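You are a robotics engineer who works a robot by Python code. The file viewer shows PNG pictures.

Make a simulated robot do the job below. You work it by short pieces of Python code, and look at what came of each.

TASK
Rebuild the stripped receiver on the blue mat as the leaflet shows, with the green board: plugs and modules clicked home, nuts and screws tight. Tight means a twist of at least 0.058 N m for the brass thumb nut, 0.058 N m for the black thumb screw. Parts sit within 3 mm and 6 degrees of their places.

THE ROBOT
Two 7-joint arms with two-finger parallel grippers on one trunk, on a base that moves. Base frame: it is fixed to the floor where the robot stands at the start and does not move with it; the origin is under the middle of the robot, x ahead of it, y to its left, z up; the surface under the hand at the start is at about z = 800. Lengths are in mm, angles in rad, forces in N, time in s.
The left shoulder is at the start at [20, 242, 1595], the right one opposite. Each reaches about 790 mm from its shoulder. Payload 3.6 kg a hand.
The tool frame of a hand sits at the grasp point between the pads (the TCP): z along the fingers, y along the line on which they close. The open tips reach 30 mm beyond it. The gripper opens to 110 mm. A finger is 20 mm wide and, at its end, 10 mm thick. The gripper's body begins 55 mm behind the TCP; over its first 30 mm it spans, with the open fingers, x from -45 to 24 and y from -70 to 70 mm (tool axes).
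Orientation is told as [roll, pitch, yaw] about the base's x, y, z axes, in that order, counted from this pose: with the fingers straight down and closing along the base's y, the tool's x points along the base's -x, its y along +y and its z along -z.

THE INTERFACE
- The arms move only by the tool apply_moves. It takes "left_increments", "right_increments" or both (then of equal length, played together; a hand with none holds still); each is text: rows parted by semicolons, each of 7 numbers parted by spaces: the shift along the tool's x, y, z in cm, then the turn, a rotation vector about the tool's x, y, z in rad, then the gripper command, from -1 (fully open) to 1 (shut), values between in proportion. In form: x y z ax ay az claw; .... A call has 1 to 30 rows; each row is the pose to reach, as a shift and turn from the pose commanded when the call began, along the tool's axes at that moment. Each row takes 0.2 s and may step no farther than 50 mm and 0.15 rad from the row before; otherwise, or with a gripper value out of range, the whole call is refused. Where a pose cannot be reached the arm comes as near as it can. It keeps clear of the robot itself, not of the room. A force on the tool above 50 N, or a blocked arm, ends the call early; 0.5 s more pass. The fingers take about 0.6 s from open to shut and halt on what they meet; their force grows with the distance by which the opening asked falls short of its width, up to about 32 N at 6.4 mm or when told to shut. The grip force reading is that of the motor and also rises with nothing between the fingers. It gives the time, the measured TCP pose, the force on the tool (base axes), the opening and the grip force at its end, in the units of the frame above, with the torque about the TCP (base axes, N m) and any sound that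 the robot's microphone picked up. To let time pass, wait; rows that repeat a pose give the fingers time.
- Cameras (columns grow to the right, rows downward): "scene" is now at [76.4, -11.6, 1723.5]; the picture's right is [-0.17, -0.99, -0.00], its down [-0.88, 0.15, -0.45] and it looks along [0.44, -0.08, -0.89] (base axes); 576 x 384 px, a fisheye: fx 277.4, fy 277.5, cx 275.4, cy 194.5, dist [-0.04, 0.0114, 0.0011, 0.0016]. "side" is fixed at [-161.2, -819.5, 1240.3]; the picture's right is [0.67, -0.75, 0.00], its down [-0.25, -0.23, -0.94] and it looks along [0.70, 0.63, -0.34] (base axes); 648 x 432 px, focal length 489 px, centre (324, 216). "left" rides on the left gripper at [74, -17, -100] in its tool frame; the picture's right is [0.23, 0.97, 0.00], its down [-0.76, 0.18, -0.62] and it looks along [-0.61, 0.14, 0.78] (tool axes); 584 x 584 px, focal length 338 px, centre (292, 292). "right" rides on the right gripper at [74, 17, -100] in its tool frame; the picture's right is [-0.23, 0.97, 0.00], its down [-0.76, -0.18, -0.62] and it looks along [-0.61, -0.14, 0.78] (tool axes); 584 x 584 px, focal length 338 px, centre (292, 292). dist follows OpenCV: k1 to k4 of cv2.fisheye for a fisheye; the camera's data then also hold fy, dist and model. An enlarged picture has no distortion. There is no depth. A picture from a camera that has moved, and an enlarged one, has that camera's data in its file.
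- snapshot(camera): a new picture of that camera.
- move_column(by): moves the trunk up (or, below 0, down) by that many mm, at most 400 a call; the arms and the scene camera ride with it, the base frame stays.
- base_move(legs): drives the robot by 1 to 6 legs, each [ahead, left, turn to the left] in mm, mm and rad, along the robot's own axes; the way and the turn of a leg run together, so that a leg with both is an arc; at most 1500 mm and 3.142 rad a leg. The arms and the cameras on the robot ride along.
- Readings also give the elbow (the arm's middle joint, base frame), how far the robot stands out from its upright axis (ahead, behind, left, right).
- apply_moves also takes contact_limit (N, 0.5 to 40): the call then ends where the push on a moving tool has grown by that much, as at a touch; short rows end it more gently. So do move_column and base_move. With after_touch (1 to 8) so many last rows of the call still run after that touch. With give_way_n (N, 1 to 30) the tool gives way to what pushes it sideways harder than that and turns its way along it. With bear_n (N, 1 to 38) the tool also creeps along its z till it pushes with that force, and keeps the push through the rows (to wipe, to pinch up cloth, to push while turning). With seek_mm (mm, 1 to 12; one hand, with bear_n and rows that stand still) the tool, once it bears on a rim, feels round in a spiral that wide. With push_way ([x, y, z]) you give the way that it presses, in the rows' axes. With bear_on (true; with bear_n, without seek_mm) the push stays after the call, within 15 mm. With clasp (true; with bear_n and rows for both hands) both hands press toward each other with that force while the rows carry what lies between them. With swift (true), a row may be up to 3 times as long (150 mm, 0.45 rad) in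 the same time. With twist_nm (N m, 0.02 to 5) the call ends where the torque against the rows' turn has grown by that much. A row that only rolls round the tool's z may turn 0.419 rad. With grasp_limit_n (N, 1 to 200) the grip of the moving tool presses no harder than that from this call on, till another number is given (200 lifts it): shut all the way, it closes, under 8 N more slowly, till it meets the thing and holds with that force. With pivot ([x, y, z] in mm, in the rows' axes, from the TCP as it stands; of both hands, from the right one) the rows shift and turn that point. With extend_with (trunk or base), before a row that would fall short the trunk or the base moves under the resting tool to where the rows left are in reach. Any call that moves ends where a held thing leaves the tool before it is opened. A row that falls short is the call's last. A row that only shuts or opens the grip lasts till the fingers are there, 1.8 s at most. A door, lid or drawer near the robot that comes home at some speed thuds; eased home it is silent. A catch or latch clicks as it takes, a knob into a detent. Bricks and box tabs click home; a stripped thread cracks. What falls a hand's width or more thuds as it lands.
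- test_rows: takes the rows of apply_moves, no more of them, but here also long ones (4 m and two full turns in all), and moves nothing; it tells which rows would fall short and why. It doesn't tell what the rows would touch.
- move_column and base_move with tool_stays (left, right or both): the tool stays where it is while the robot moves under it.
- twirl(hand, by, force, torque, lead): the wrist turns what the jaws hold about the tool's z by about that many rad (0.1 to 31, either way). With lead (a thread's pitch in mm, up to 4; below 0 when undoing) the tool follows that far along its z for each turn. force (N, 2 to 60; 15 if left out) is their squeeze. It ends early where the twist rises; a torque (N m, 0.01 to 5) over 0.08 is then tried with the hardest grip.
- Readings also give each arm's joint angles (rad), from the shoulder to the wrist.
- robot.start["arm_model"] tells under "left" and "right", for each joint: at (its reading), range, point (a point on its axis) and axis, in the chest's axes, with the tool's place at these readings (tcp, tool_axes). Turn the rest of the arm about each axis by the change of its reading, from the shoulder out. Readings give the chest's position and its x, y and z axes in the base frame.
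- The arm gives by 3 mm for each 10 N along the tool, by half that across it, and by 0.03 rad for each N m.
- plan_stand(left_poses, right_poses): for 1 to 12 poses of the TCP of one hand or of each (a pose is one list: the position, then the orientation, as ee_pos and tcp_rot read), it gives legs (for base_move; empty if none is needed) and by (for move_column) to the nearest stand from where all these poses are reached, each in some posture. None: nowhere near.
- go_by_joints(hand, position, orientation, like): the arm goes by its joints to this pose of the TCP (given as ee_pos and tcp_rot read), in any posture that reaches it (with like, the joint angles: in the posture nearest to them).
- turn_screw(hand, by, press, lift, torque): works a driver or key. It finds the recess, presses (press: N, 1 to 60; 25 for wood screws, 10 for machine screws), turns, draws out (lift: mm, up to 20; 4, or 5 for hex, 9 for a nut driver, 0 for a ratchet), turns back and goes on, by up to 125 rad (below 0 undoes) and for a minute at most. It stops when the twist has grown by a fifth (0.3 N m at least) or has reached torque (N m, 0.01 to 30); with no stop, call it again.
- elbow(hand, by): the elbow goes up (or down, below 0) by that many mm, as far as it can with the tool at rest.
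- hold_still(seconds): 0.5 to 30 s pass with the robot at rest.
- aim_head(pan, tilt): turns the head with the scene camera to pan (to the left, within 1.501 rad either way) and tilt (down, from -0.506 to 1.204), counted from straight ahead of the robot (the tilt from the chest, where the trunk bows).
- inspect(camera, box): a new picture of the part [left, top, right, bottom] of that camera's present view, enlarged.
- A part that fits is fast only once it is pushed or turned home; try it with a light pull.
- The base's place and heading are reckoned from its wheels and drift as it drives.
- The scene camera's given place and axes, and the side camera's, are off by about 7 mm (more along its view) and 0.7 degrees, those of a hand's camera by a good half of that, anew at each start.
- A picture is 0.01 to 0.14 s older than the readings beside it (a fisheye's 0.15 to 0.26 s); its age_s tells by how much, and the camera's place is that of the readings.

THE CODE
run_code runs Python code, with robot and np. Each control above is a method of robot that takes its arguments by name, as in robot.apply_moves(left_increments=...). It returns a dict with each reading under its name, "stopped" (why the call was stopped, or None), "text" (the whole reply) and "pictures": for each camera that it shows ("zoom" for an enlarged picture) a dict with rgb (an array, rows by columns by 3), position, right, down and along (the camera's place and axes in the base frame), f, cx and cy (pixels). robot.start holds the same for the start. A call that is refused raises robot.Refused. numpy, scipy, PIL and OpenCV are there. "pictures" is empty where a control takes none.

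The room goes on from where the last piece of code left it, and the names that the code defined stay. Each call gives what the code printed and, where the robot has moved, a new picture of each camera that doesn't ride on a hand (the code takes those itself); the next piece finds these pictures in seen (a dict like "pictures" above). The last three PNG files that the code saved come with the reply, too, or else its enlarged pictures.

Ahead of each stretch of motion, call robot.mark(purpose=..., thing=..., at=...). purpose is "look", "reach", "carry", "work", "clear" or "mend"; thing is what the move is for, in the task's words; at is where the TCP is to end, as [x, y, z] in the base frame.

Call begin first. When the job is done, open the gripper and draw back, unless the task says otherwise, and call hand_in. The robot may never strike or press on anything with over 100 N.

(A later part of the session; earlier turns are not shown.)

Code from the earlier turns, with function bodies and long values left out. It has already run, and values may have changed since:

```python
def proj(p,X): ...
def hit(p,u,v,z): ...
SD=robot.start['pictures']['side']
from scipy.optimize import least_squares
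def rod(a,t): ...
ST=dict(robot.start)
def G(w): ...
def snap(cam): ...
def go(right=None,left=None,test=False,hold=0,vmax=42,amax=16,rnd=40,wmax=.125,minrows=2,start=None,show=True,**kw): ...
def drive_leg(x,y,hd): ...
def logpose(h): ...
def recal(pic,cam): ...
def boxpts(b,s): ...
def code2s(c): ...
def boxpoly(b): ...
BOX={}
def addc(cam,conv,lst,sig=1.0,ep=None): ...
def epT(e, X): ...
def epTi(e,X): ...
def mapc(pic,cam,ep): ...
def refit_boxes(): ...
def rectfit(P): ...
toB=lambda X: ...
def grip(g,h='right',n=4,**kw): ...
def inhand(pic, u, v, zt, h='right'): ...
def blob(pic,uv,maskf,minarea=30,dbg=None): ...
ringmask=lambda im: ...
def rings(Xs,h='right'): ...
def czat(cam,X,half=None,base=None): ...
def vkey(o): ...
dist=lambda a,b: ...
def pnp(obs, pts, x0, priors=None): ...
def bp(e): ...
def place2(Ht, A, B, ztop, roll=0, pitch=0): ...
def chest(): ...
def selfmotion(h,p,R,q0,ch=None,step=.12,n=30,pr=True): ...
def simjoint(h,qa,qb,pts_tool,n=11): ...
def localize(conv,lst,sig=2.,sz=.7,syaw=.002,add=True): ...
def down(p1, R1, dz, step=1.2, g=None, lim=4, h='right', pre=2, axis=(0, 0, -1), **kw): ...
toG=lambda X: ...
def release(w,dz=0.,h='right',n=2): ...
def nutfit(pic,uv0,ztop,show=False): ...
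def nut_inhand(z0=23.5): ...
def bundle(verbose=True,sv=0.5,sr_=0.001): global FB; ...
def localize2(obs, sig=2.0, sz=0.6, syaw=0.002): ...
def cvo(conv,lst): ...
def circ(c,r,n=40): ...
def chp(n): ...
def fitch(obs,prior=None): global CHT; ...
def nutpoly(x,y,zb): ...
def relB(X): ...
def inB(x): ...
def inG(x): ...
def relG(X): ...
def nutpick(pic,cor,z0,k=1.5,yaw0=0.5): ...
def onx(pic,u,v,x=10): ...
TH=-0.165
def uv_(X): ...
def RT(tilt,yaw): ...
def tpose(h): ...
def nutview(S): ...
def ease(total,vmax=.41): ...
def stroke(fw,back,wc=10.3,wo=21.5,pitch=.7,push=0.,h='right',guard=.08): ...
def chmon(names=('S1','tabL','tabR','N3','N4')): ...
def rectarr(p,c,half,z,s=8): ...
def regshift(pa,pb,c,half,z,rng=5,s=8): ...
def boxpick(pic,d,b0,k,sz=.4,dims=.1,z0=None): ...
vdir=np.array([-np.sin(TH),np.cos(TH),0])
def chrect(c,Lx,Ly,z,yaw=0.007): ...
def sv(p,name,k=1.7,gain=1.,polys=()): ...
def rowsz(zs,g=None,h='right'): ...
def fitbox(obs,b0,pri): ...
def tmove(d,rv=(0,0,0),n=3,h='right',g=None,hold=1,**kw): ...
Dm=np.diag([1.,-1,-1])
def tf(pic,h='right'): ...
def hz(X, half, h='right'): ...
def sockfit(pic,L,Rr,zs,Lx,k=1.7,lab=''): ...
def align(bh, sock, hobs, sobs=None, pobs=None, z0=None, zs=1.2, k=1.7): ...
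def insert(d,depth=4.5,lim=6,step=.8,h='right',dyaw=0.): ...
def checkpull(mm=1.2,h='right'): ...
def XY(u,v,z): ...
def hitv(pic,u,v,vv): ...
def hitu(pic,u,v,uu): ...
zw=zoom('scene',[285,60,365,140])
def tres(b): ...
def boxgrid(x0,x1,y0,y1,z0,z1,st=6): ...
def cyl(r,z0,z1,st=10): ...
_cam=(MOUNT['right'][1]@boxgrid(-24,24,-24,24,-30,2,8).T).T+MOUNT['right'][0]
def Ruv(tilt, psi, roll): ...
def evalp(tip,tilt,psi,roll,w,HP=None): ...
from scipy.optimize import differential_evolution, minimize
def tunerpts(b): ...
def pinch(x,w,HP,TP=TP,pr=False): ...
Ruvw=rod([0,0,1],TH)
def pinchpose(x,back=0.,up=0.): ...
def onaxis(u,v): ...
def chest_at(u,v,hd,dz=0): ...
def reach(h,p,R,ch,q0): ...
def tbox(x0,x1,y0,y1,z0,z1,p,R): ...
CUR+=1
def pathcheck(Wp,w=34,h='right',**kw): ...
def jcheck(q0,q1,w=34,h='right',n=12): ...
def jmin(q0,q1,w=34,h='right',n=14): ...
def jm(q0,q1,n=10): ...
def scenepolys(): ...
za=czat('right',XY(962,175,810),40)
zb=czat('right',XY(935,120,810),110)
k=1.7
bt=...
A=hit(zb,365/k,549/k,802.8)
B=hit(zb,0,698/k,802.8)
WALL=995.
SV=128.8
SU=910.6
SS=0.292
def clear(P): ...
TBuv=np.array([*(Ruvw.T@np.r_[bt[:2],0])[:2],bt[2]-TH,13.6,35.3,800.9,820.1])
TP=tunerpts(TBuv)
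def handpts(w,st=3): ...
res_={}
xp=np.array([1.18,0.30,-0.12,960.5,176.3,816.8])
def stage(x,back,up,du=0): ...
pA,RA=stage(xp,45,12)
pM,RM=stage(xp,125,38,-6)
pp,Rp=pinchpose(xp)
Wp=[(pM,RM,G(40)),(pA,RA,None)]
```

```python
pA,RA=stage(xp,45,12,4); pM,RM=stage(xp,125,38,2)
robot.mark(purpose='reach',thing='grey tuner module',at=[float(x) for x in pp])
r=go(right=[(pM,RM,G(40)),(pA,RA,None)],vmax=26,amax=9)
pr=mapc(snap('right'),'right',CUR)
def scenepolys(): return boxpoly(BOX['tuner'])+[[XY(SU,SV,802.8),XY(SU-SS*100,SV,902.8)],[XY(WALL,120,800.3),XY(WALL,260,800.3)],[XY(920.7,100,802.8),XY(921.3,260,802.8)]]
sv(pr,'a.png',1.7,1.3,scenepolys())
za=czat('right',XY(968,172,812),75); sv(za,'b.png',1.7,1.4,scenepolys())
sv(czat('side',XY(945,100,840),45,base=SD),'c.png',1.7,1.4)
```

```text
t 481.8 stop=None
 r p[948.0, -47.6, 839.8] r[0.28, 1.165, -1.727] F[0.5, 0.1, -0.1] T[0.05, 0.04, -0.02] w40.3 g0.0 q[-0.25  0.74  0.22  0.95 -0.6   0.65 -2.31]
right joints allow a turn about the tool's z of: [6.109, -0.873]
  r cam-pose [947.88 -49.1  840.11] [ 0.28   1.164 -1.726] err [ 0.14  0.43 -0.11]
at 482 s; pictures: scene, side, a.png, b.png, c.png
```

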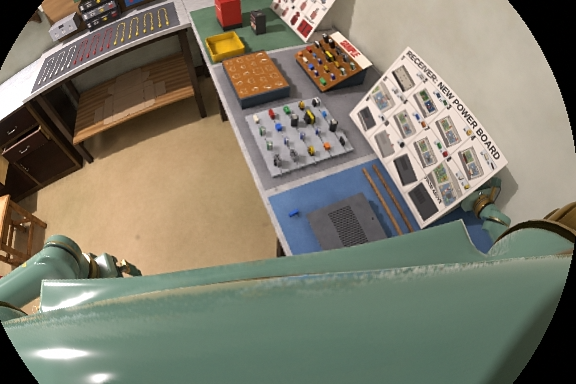

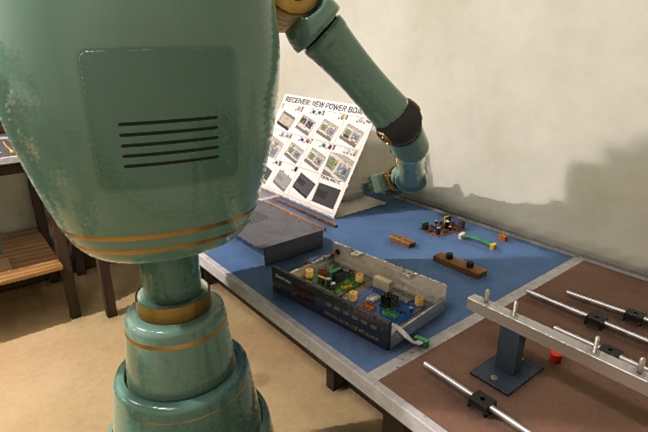

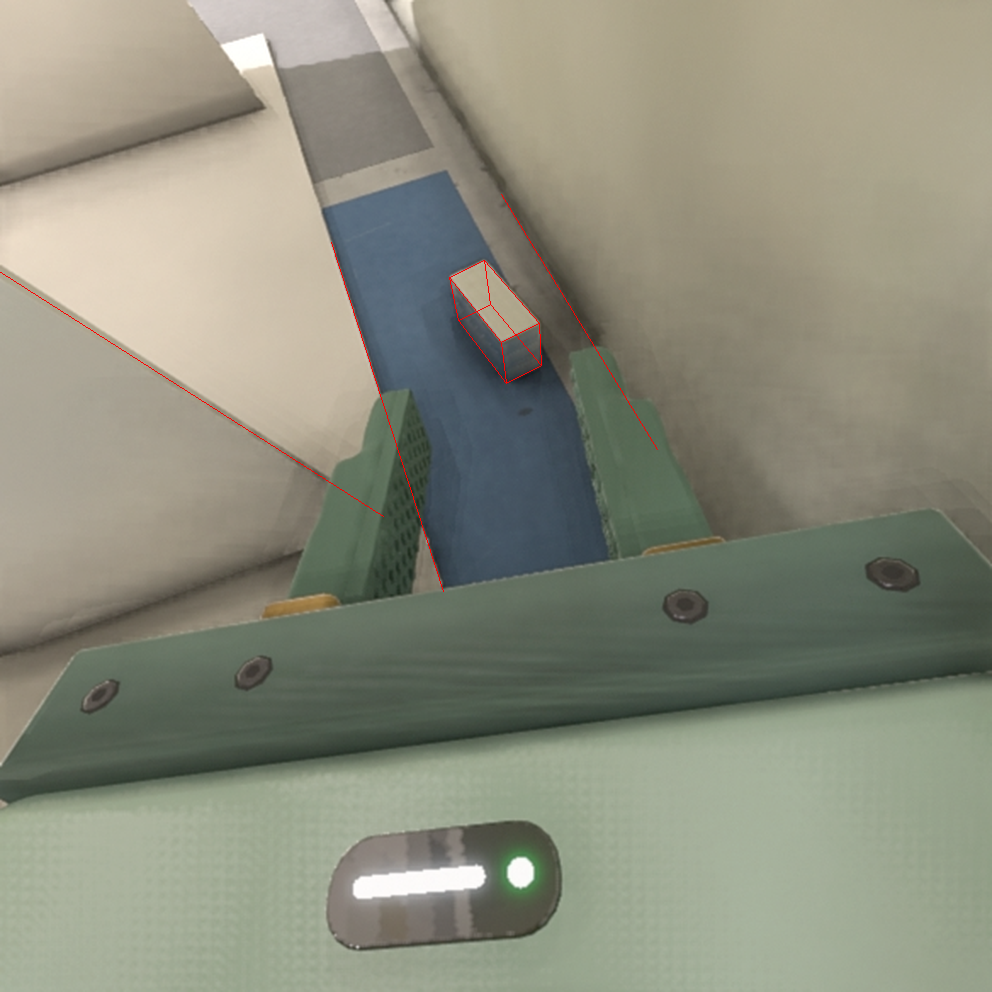

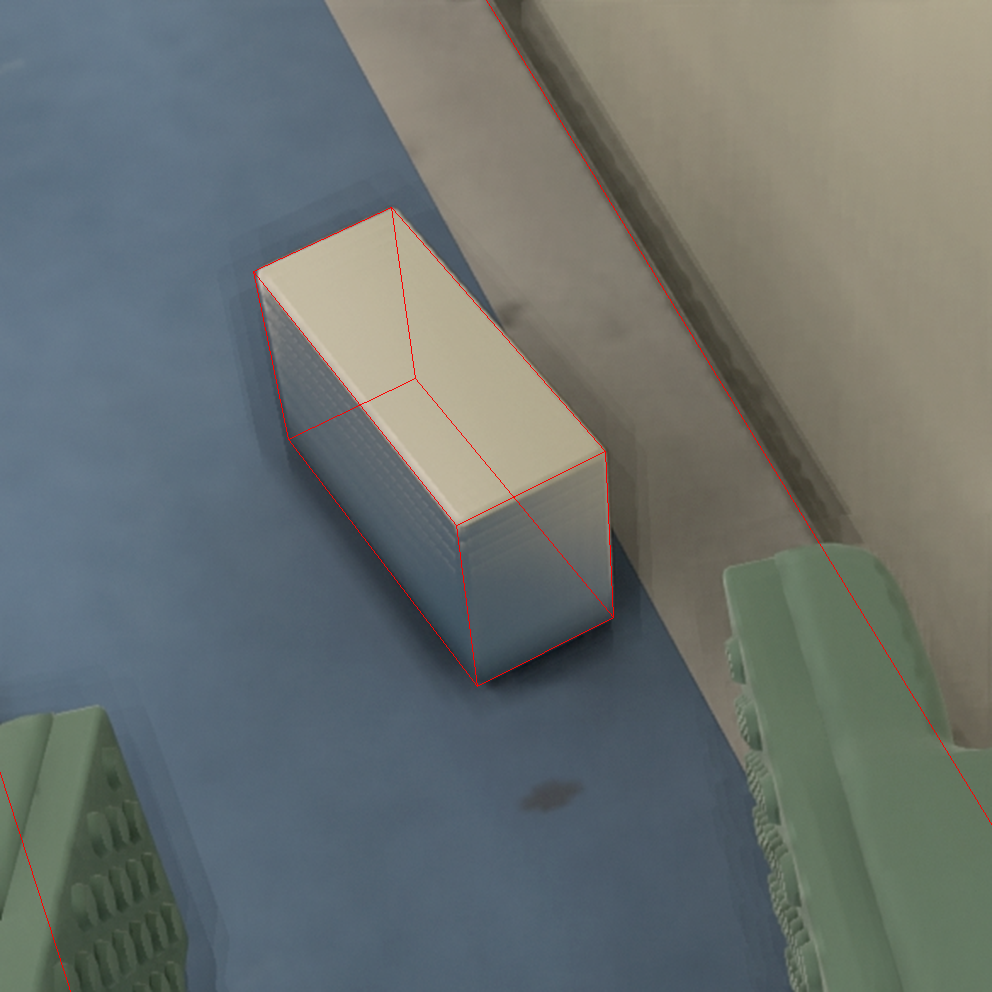

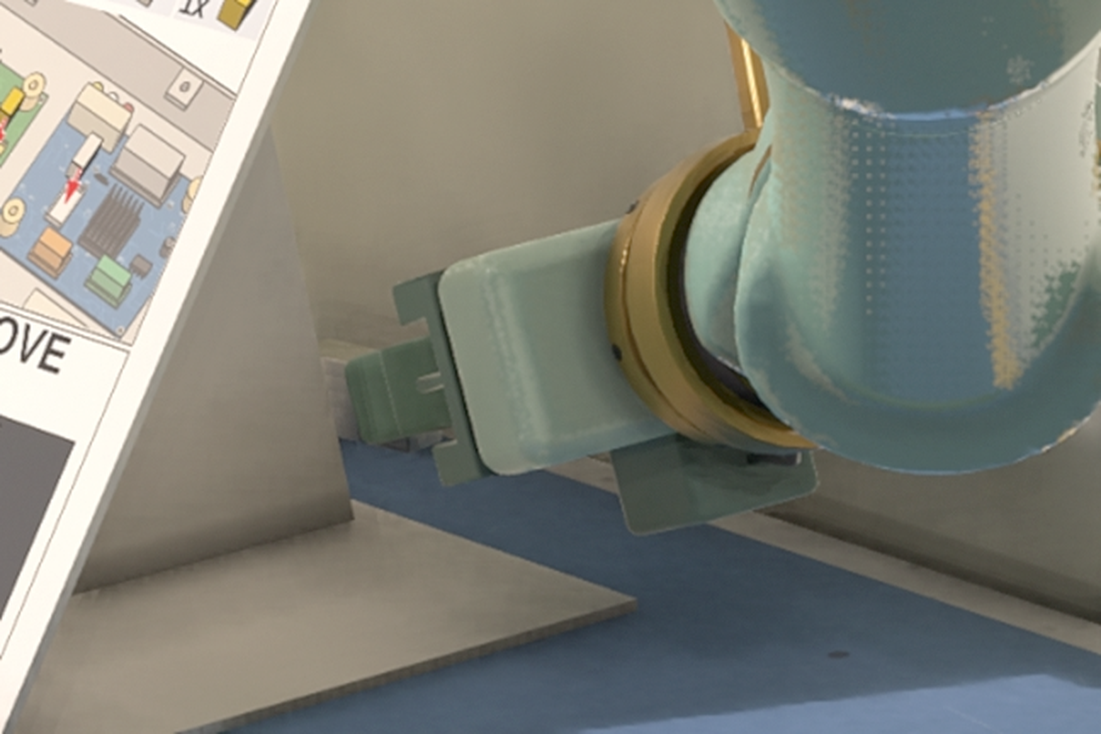

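```python
pB,RB=stage(xp,18,3,1.5)
r=go(right=[(pB,RB,None),(pp,Rp,None)],vmax=5,amax=3,rnd=8,contact_limit=3)
pr=mapc(snap('right'),'right',CUR)
za=czat('right',XY(965,175,812),75); sv(za,'b.png',1.7,1.4,scenepolys())
sv(czat('side',XY(945,120,840),45,base=SD),'c.png',1.7,1.4)
```

```text
t 484.3 stop=None
 r p[964.2, -8.3, 828.9] r[0.28, 1.163, -1.739] F[-0.4, 0.5, -0.3] T[-0.01, 0.01, 0.02] w40.3 g0.1 q[-0.03  0.73  0.12  0.76 -0.65  0.67 -2.33]
right joints allow a turn about the tool's z of: [5.934, -0.698]
  r cam-pose [964.8  -10.27 828.04] [ 0.278  1.164 -1.74 ] err [ 0.83 -1.62 -0.19]
at 484 s; pictures: scene, side, b.png, c.png
```

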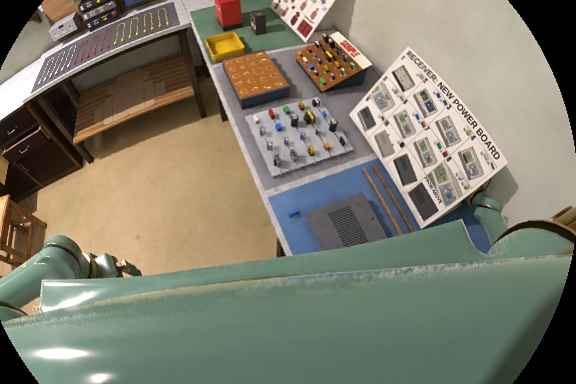

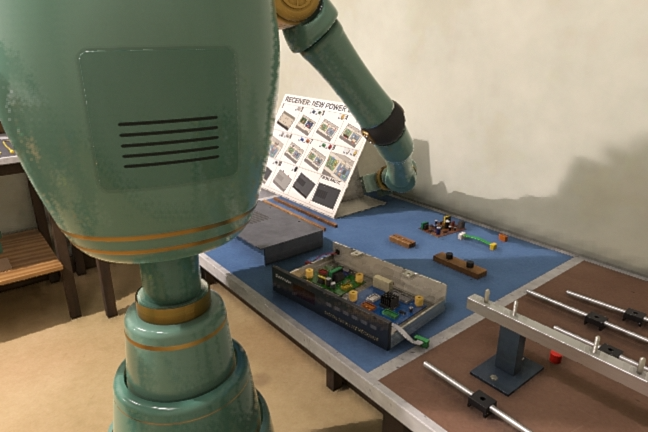

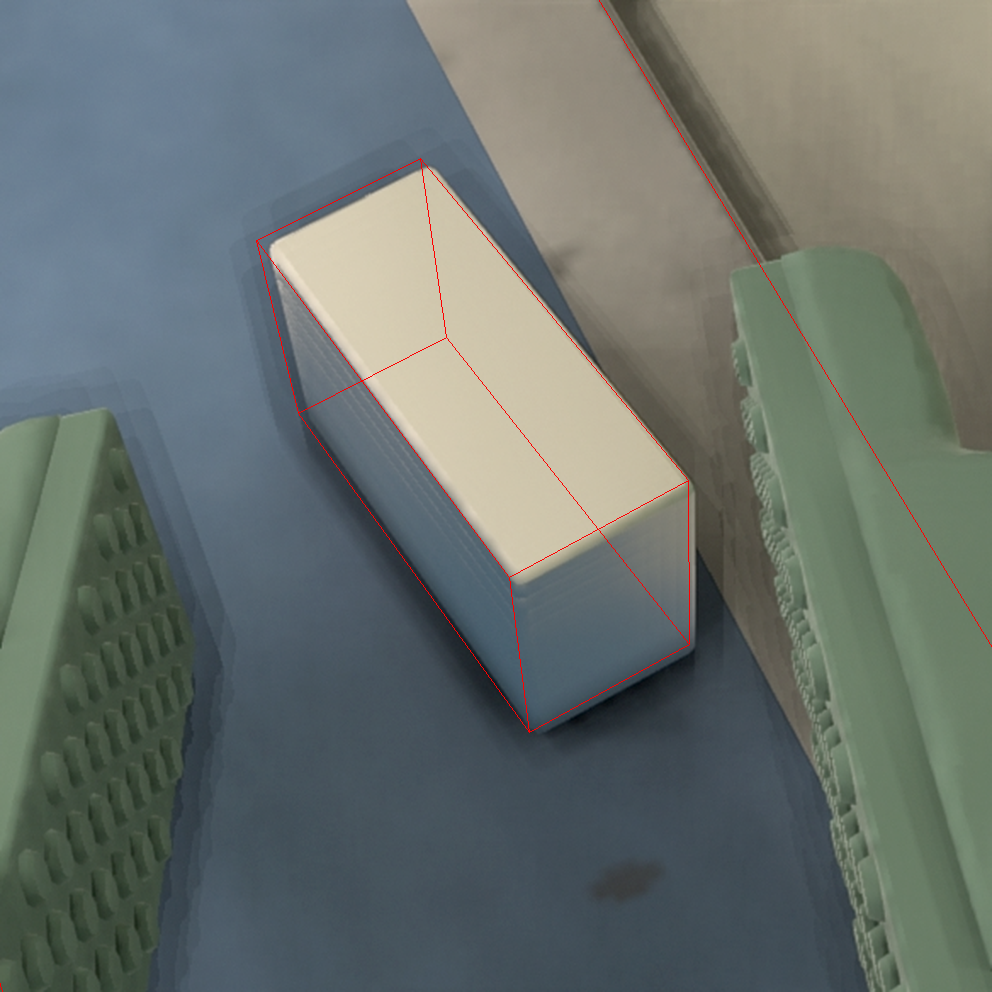

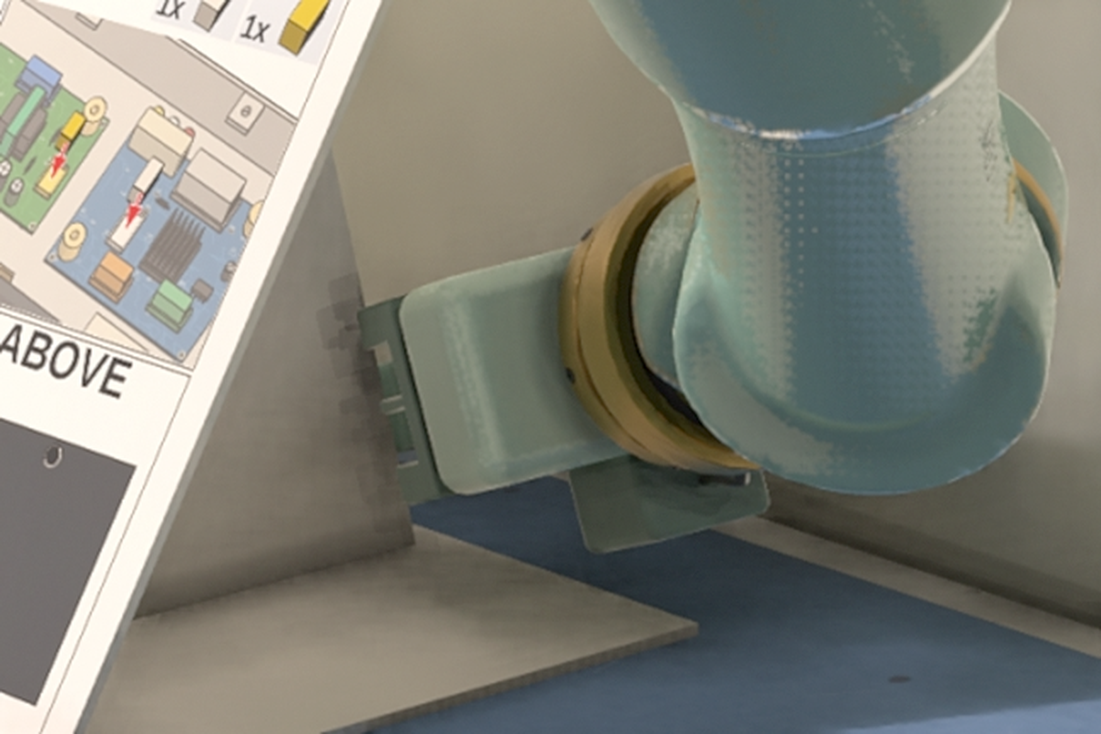

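```python
r=grip(1.,n=2,grasp_limit_n=7)
za=czat('right',XY(965,178,812),75); sv(za,'b.png',1.7,1.4,scenepolys())
```

```text
t 486.6 stop=None
 r p[963.7, -8.2, 828.6] r[0.274, 1.164, -1.74] F[-0.6, -0.7, 0.6] T[0.05, 0.0, 0.0] w14.7 g6.4 q[-0.03  0.73  0.12  0.76 -0.65  0.67 -2.33]
right joints allow a turn about the tool's z of: [5.934, -0.698]
at 487 s; pictures: scene, side, b.png
```

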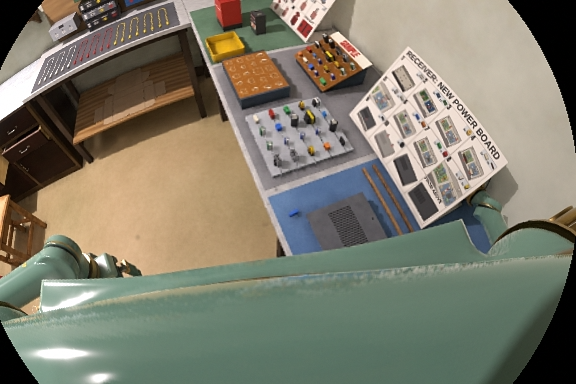

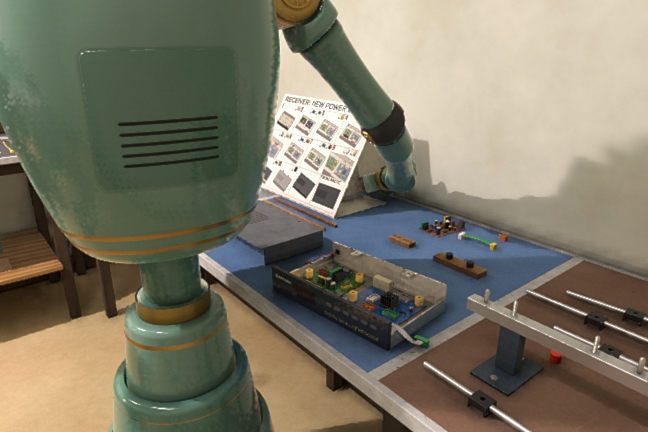

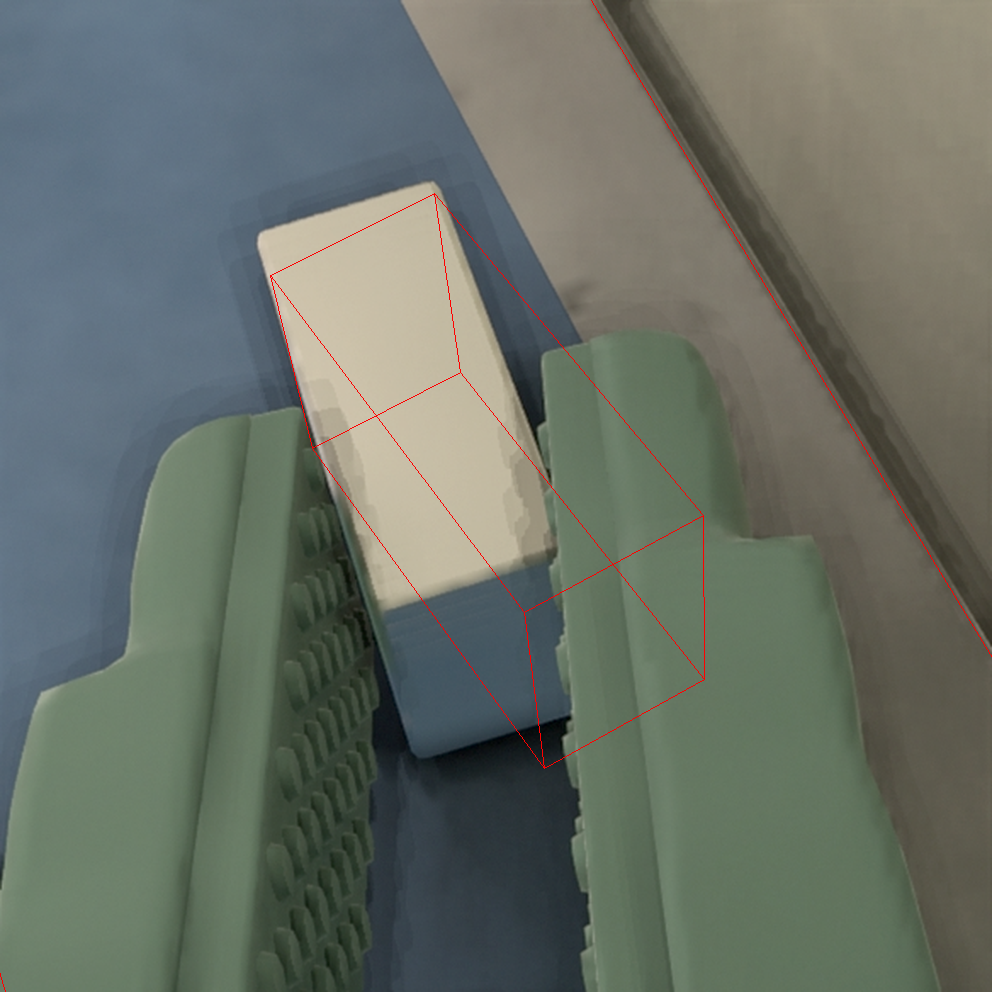

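```python
zwm=mapc(zw,'scene',CUR-1); print('old board corner',uv_(hit(zwm,695/1.6,860/1.6,802)),uv_(hit(zwm,790/1.6,655/1.6,802)),uv_(hit(zwm,915/1.6,920/1.6,802)))
p,R=tpose('right'); ch=chest(); qn=np.array(ST['right_joint angles'])
xs=np.array([1.18,0.5,-0.12,848,-42,816.8]); pS,RS=pinchpose(xs)
pA,RA=stage(xp,45,10,3); pM,RM=stage(xp,125,32,0)
Wout=[(pA,RA,None),(pM,RM,None),(pS+[0,0,32]+XY(12,30,0),RS,None),(pS+[0,0,8],RS,None)]
go(right=Wout+[(pS,RS,None)],test=True,vmax=30); pathcheck(Wout,w=14,vmax=30)
```

```text
old board corner [ 843.3 -128.2  802. ] [ 936.6 -138.6  802. ] [ 844.5 -196.6  802. ]
11 rows: every row is in reach
[950.7 140.1 829.8] [-0.06  0.73  0.14  0.78 -0.65  0.68 -2.33] e0 elb [ 698. -147. 1074.] {'wall': (6, 'body'), 'table': (5, 'body'), 'strut': (14, 'body'), 'leaf': (67, 'wrist')}
[944.6 117.9 835.5] [-0.19  0.73  0.2   0.89 -0.62  0.66 -2.32] e0 elb [ 694. -174. 1078.] {'wall': (12, 'body'), 'table': (11, 'body'), 'strut': (21, 'finger'), 'leaf': (69, 'wrist')}
[936.7  92.2 842.5] [-0.32  0.73  0.26  1.   -0.59  0.64 -2.31] e0 elb [ 688. -204. 1084.] {'wall': (20, 'body'), 'table': (20, 'body'), 'strut': (25, 'finger'), 'leaf': (61, 'cam')}
[928.1  66.8 849.7] [-0.44  0.71  0.33  1.09 -0.57  0.63 -2.32] e0 elb [ 680. -230. 1091.] {'wall': (29, 'body'), 'table': (26, 'finger'), 'strut': (36, 'finger'), 'leaf': (58, 'cam')}
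[917.   42.1 855.8] [-0.55  0.68  0.4   1.19 -0.55  0.62 -2.32] e0 elb [ 668. -255. 1098.] {'wall': (40, 'body'), 'table': (32, 'finger'), 'strut': (56, 'finger'), 'leaf': (64, 'body')}
[901.8  19.2 859.4] [-0.64  0.62  0.46  1.29 -0.53  0.58 -2.32] e0 elb [ 650. -279. 1102.] {'wall': (57, 'body'), 'table': (35, 'finger'), 'strut': (77, 'finger'), 'leaf': (64, 'body')}
[882.9  -1.1 860.2] [-0.72  0.54  0.51  1.39 -0.51  0.51 -2.33] e0 elb [ 624. -299. 1102.] {'wall': (79, 'body'), 'table': (38, 'body'), 'strut': (97, 'finger'), 'leaf': (70, 'body')}
[863.1 -20.6 860.1] [-0.77  0.44  0.54  1.49 -0.5   0.46 -2.34] e0 elb [ 596. -315. 1102.] {'wall': (102, 'body'), 'table': (38, 'body'), 'strut': (117, 'finger'), 'leaf': (81, 'body')}
[846.4 -41.6 853.7] [-0.8   0.36  0.57  1.51 -0.51  0.47 -2.38] e0 elb [ 570. -324. 1100.] {'wall': (121, 'finger'), 'table': (31, 'body'), 'strut': (137, 'finger'), 'leaf': (92, 'finger')}
[837.4 -59.7 841.5] [-0.79  0.32  0.58  1.47 -0.52  0.53 -2.44] e0 elb [ 558. -324. 1096.] {'wall': (130, 'finger'), 'table': (19, 'body'), 'strut': (155, 'finger'), 'leaf': (102, 'finger')}
[834.7 -66.3 836.2] [-0.79  0.31  0.59  1.45 -0.53  0.57 -2.46] e0 elb [ 554. -324. 1095.] {'wall': (132, 'finger'), 'table': (14, 'body'), 'strut': (162, 'finger'), 'leaf': (107, 'finger')}
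at 487 s; pictures: scene, side
```

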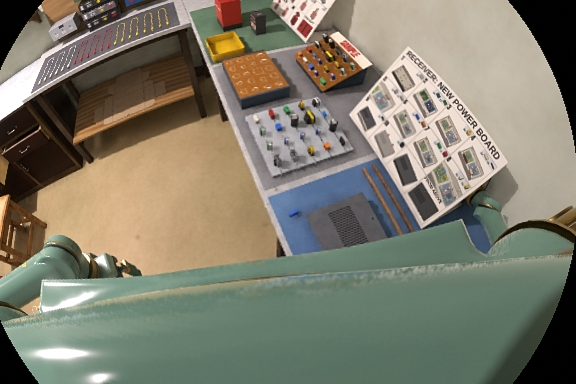

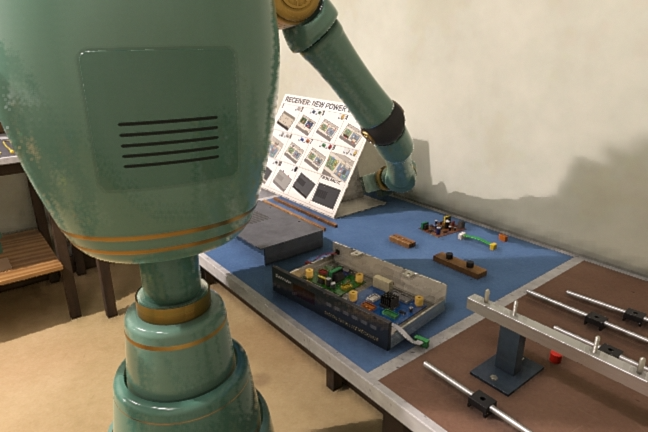

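```python
xs=np.array([1.18,1.0,-0.12,805,-45,816.8]); pS,RS=pinchpose(xs)
pN,RN=pinchpose([1.18,0.5,-0.12,875,0,856])
Wout=[(pA,RA,None),(pM,RM,None),(pN,RN,None),(pS+[0,0,30]+XY(12,8,0),RS,None),(pS+[0,0,8],RS,None)]
go(right=Wout+[(pS,RS,None)],test=True,vmax=30); pathcheck(Wout,w=14,vmax=30)
```

```text
14 rows: every row is in reach
[950.5 139.6 830. ] [-0.07  0.73  0.14  0.78 -0.64  0.68 -2.33] e0 elb [ 698. -147. 1074.] {'wall': (6, 'body'), 'table': (5, 'body'), 'strut': (14, 'body'), 'leaf': (67, 'wrist')}
[944.1 115.9 836.1] [-0.2   0.73  0.2   0.9  -0.61  0.65 -2.32] e0 elb [ 694. -177. 1078.] {'wall': (13, 'body'), 'table': (11, 'body'), 'strut': (22, 'finger'), 'leaf': (69, 'cam')}
[935.6  88.6 843.5] [-0.33  0.73  0.27  1.01 -0.58  0.64 -2.31] e0 elb [ 687. -208. 1085.] {'wall': (21, 'body'), 'table': (21, 'body'), 'strut': (26, 'finger'), 'leaf': (60, 'cam')}
[926.2  61.6 851.2] [-0.46  0.71  0.34  1.11 -0.56  0.63 -2.32] e0 elb [ 678. -236. 1093.] {'wall': (30, 'body'), 'table': (27, 'finger'), 'strut': (40, 'finger'), 'leaf': (59, 'cam')}
[913.7  35.6 857.9] [-0.58  0.67  0.42  1.22 -0.54  0.6  -2.32] e0 elb [ 664. -262. 1100.] {'wall': (44, 'body'), 'table': (34, 'finger'), 'strut': (62, 'finger'), 'leaf': (63, 'body')}
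[896.7  11.9 862.5] [-0.68  0.59  0.48  1.34 -0.52  0.54 -2.31] e0 elb [ 641. -288. 1103.] {'wall': (64, 'body'), 'table': (40, 'body'), 'strut': (84, 'finger'), 'leaf': (65, 'body')}
[876.   -9.  865.2] [-0.75  0.49  0.54  1.47 -0.5   0.44 -2.3 ] e0 elb [ 609. -309. 1103.] {'wall': (89, 'body'), 'table': (43, 'body'), 'strut': (105, 'finger'), 'leaf': (71, 'body')}
[853.7 -26.  865.7] [-0.79  0.35  0.57  1.6  -0.47  0.31 -2.3 ] e0 elb [ 568. -322. 1098.] {'wall': (112, 'finger'), 'table': (43, 'body'), 'strut': (122, 'finger'), 'leaf': (78, 'body')}
[835.7 -34.9 863.9] [-0.78  0.22  0.59  1.69 -0.46  0.18 -2.3 ] e0 elb [ 529. -322. 1087.] {'wall': (129, 'finger'), 'table': (41, 'body'), 'strut': (131, 'finger'), 'leaf': (78, 'finger')}
[818.9 -41.7 861.6] [-0.75  0.08  0.62  1.77 -0.46  0.07 -2.32] e0 elb [ 489. -313. 1076.] {'wall': (144, 'finger'), 'table': (39, 'body'), 'strut': (138, 'finger'), 'leaf': (76, 'finger')}
[802.  -48.6 859.2] [-0.71 -0.06  0.66  1.82 -0.48 -0.01 -2.34] e0 elb [ 447. -296. 1065.] {'wall': (160, 'finger'), 'table': (37, 'body'), 'strut': (146, 'finger'), 'leaf': (78, 'finger')}
[786.  -57.1 844.1] [-0.65 -0.18  0.7   1.8  -0.54  0.04 -2.39] e0 elb [ 416. -274. 1056.] {'wall': (176, 'finger'), 'table': (22, 'body'), 'strut': (156, 'finger'), 'leaf': (83, 'finger')}
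[781.7 -60.  836.2] [-0.64 -0.2   0.72  1.77 -0.56  0.08 -2.42] e0 elb [ 412. -269. 1054.] {'wall': (180, 'finger'), 'table': (14, 'body'), 'strut': (159, 'finger'), 'leaf': (86, 'finger')}
at 487 s; pictures: scene, side
```

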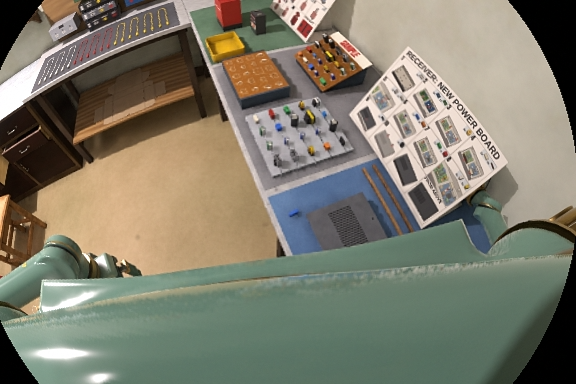

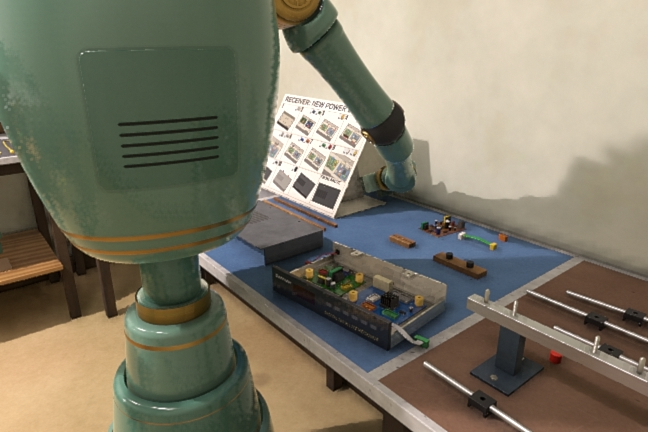

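```python
xs=np.array([1.18,0.8,-0.12,828,-33,816.8]); pS,RS=pinchpose(xs)
pN,RN=pinchpose([1.18,0.5,-0.12,880,8,856])
Wout=[(pA,RA,None),(pM,RM,None),(pN,RN,None),(pS+[0,0,30]+XY(12,8,0),RS,None),(pS+[0,0,8],RS,None)]
go(right=Wout+[(pS,RS,None)],test=True,vmax=30)
robot.mark(purpose='carry',thing='grey tuner module',at=[float(x) for x in pS])
r=grip(1.,n=1,grasp_limit_n=20)
za=czat('right',XY(965,178,812),75); sv(za,'b.png',1.7,1.4)
if 11<ST['right_gripper_width']<15.5:
    r=go(right=[(pA,RA,None)],vmax=8,amax=4,contact_limit=4)
    zb=hz([-12,0,-38],75); sv(zb,'c.png',1.7,1.4)
```

```text
12 rows: every row is in reach
t 487.4 stop=None
 r p[963.7, -8.1, 828.8] r[0.29, 1.163, -1.729] F[-0.4, -0.1, 1.3] T[0.05, -0.01, 0.01] w13.0 g19.2 q[-0.03  0.73  0.12  0.76 -0.65  0.67 -2.33]
right joints allow a turn about the tool's z of: [5.934, -0.698]
t 489.8 stop=None
 r p[945.2, -49.9, 838.1] r[0.285, 1.164, -1.728] F[-0.3, 0.0, 0.1] T[0.0, -0.02, -0.01] w13.0 g19.1 q[-0.25  0.73  0.24  0.95 -0.61  0.64 -2.31]
right joints allow a turn about the tool's z of: [6.109, -0.873]
  r cam-pose [945.06 -49.91 837.44] [ 0.288  1.162 -1.726] err [-1.7  -0.54 -0.79]
at 490 s; pictures: scene, side, b.png, c.png
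```

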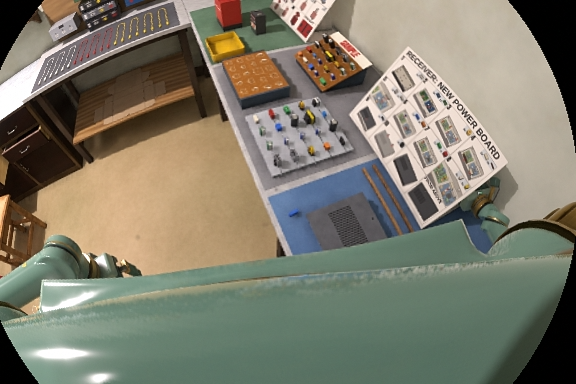

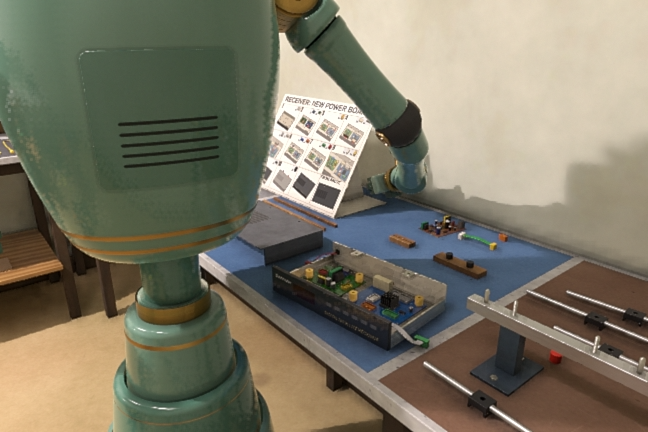

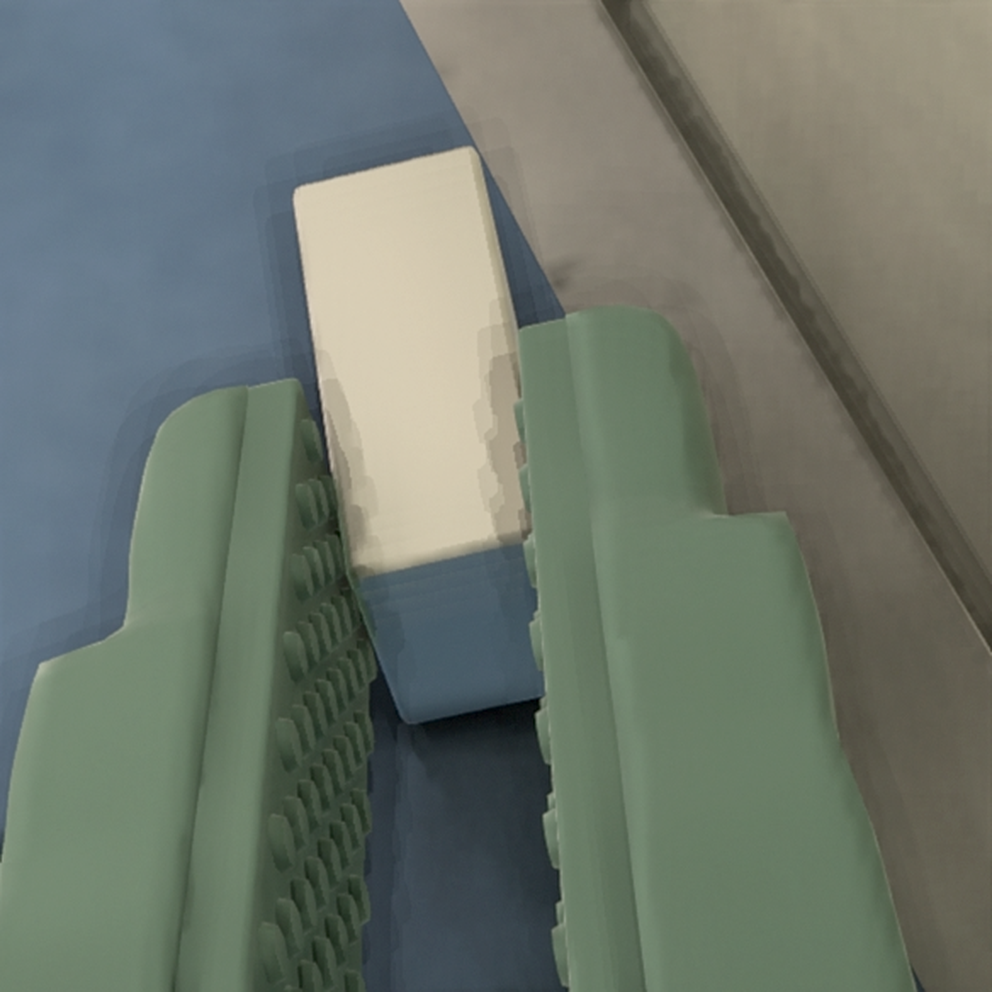

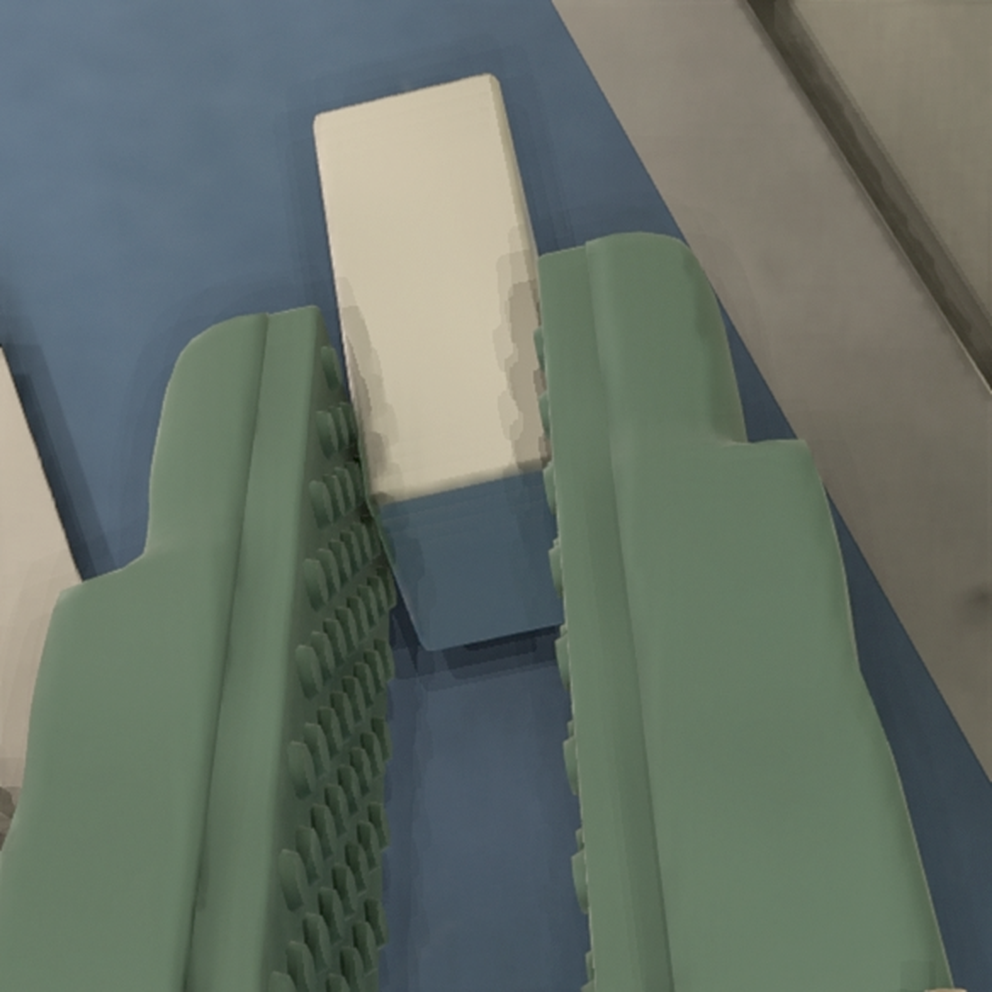

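```python
def tpt(x,a,s,t):  # a along length, s side(+ picture left), t top
    return np.array([x[0],x[3],x[1]])+rod([0,1,0],x[2])@np.array([a*35.3/2,s*13.6/2,t*19.2/2])
ob={(1,1,1):(313,118),(1,-1,1):(497,72),(-1,1,1):(377,506),(-1,1,-1):(427,653)}
s=least_squares(lambda x:np.r_[np.concatenate([proj(zb,tpt(x,*c))-np.array(uv)/1.7 for c,uv in ob.items()])/1.5,x[3]/.3],[0,-40,1.18,0]); print(s.x,s.fun.round(1)); xt_=s.x
tiltS=xt_[2]; Rq=Ruv(tiltS,0.8,0); cq=Rq@Dm@np.array([xt_[0],0,xt_[1]]); print('tuner centre from TCP',cq, 'tip z at set-down',800.8+9.6-cq[2]+30*Rq[2,2])
tz=800.8+9.6-cq[2]+30*Rq[2,2]; print(evalp(np.array([828,-33,tz]),tiltS,0.8,0,14))
```

```text
[ -3.264 -43.089   1.135   0.366] [ 4.3 -1.4  2.5  0.4 -5.1  2.4 -0.4 -1.9  1.2]
tuner centre from TCP [ 27.033  26.255 -21.147] tip z at set-down 818.8839154005674
{'wall': (154.2, 'finger'), 'table': (10.4, 'finger'), 'strut': (148.7, 'finger'), 'leaf': (88.2, 'finger')}
at 490 s; pictures: none, as the robot has not moved
```

```python
xs=np.array([1.16,0.8,0.,828,-33,817.6]); pS,RS=pinchpose(xs); pN,RN=pinchpose([1.17,0.5,-0.06,880,8,856])
Wout=[(pM,RM,None),(pN,RN,None),(pS+[0,0,30]+XY(12,8,0),RS,None),(pS+[0,0,6],RS,None)]
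r=go(right=Wout,vmax=30,amax=10)
if not r['stopped']:
    p,R=tpose('right'); r=down(p,RS,10,step=1.2,lim=2.5,pre=1)
zb=hz([-12,0,-38],90); sv(zb,'a.png',1.7,1.3)
sv(czat('side',XY(830,-30,815),30,base=SD),'b.png',1.7,1.3)
```

```text
t 492.3 stop=None
 r p[789.5, -184.0, 836.7] r[-0.006, 1.157, -2.541] F[0.9, 0.8, 0.0] T[0.01, -0.02, 0.0] w13.0 g18.6 q[-0.74  0.06  0.62  1.7  -0.47  0.15 -2.26]
right joints allow a turn about the tool's z of: [6.283, -1.396]
  r cam-pose [ 788.98 -184.9   836.05] [-0.003  1.157 -2.537] err [ 0.26 -0.69  0.47]
t 494.9 stop=stopped in row 10 (right hand): the force on the tool changed by as much as was asked; the commanded pose now lies on the row's line, as far along as the tool got
 r p[788.1, -182.8, 828.7] r[-0.007, 1.161, -2.543] F[-0.3, 0.0, 0.8] T[0.05, -0.08, 0.0] w12.9 g19.0 q[-0.72  0.06  0.62  1.66 -0.48  0.17 -2.27]
right joints allow a turn about the tool's z of: [6.283, -1.222] | stopped in row 10 (right hand): the force on the tool changed by as much as was asked; the commanded pose now lies on the row's line, as far along as the tool got
  now [ 788.92 -183.02  828.13] [-0.006  1.159 -2.541] moved [-0.06  1.89 -7.92]
at 495 s; pictures: scene, side, a.png, b.png
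```

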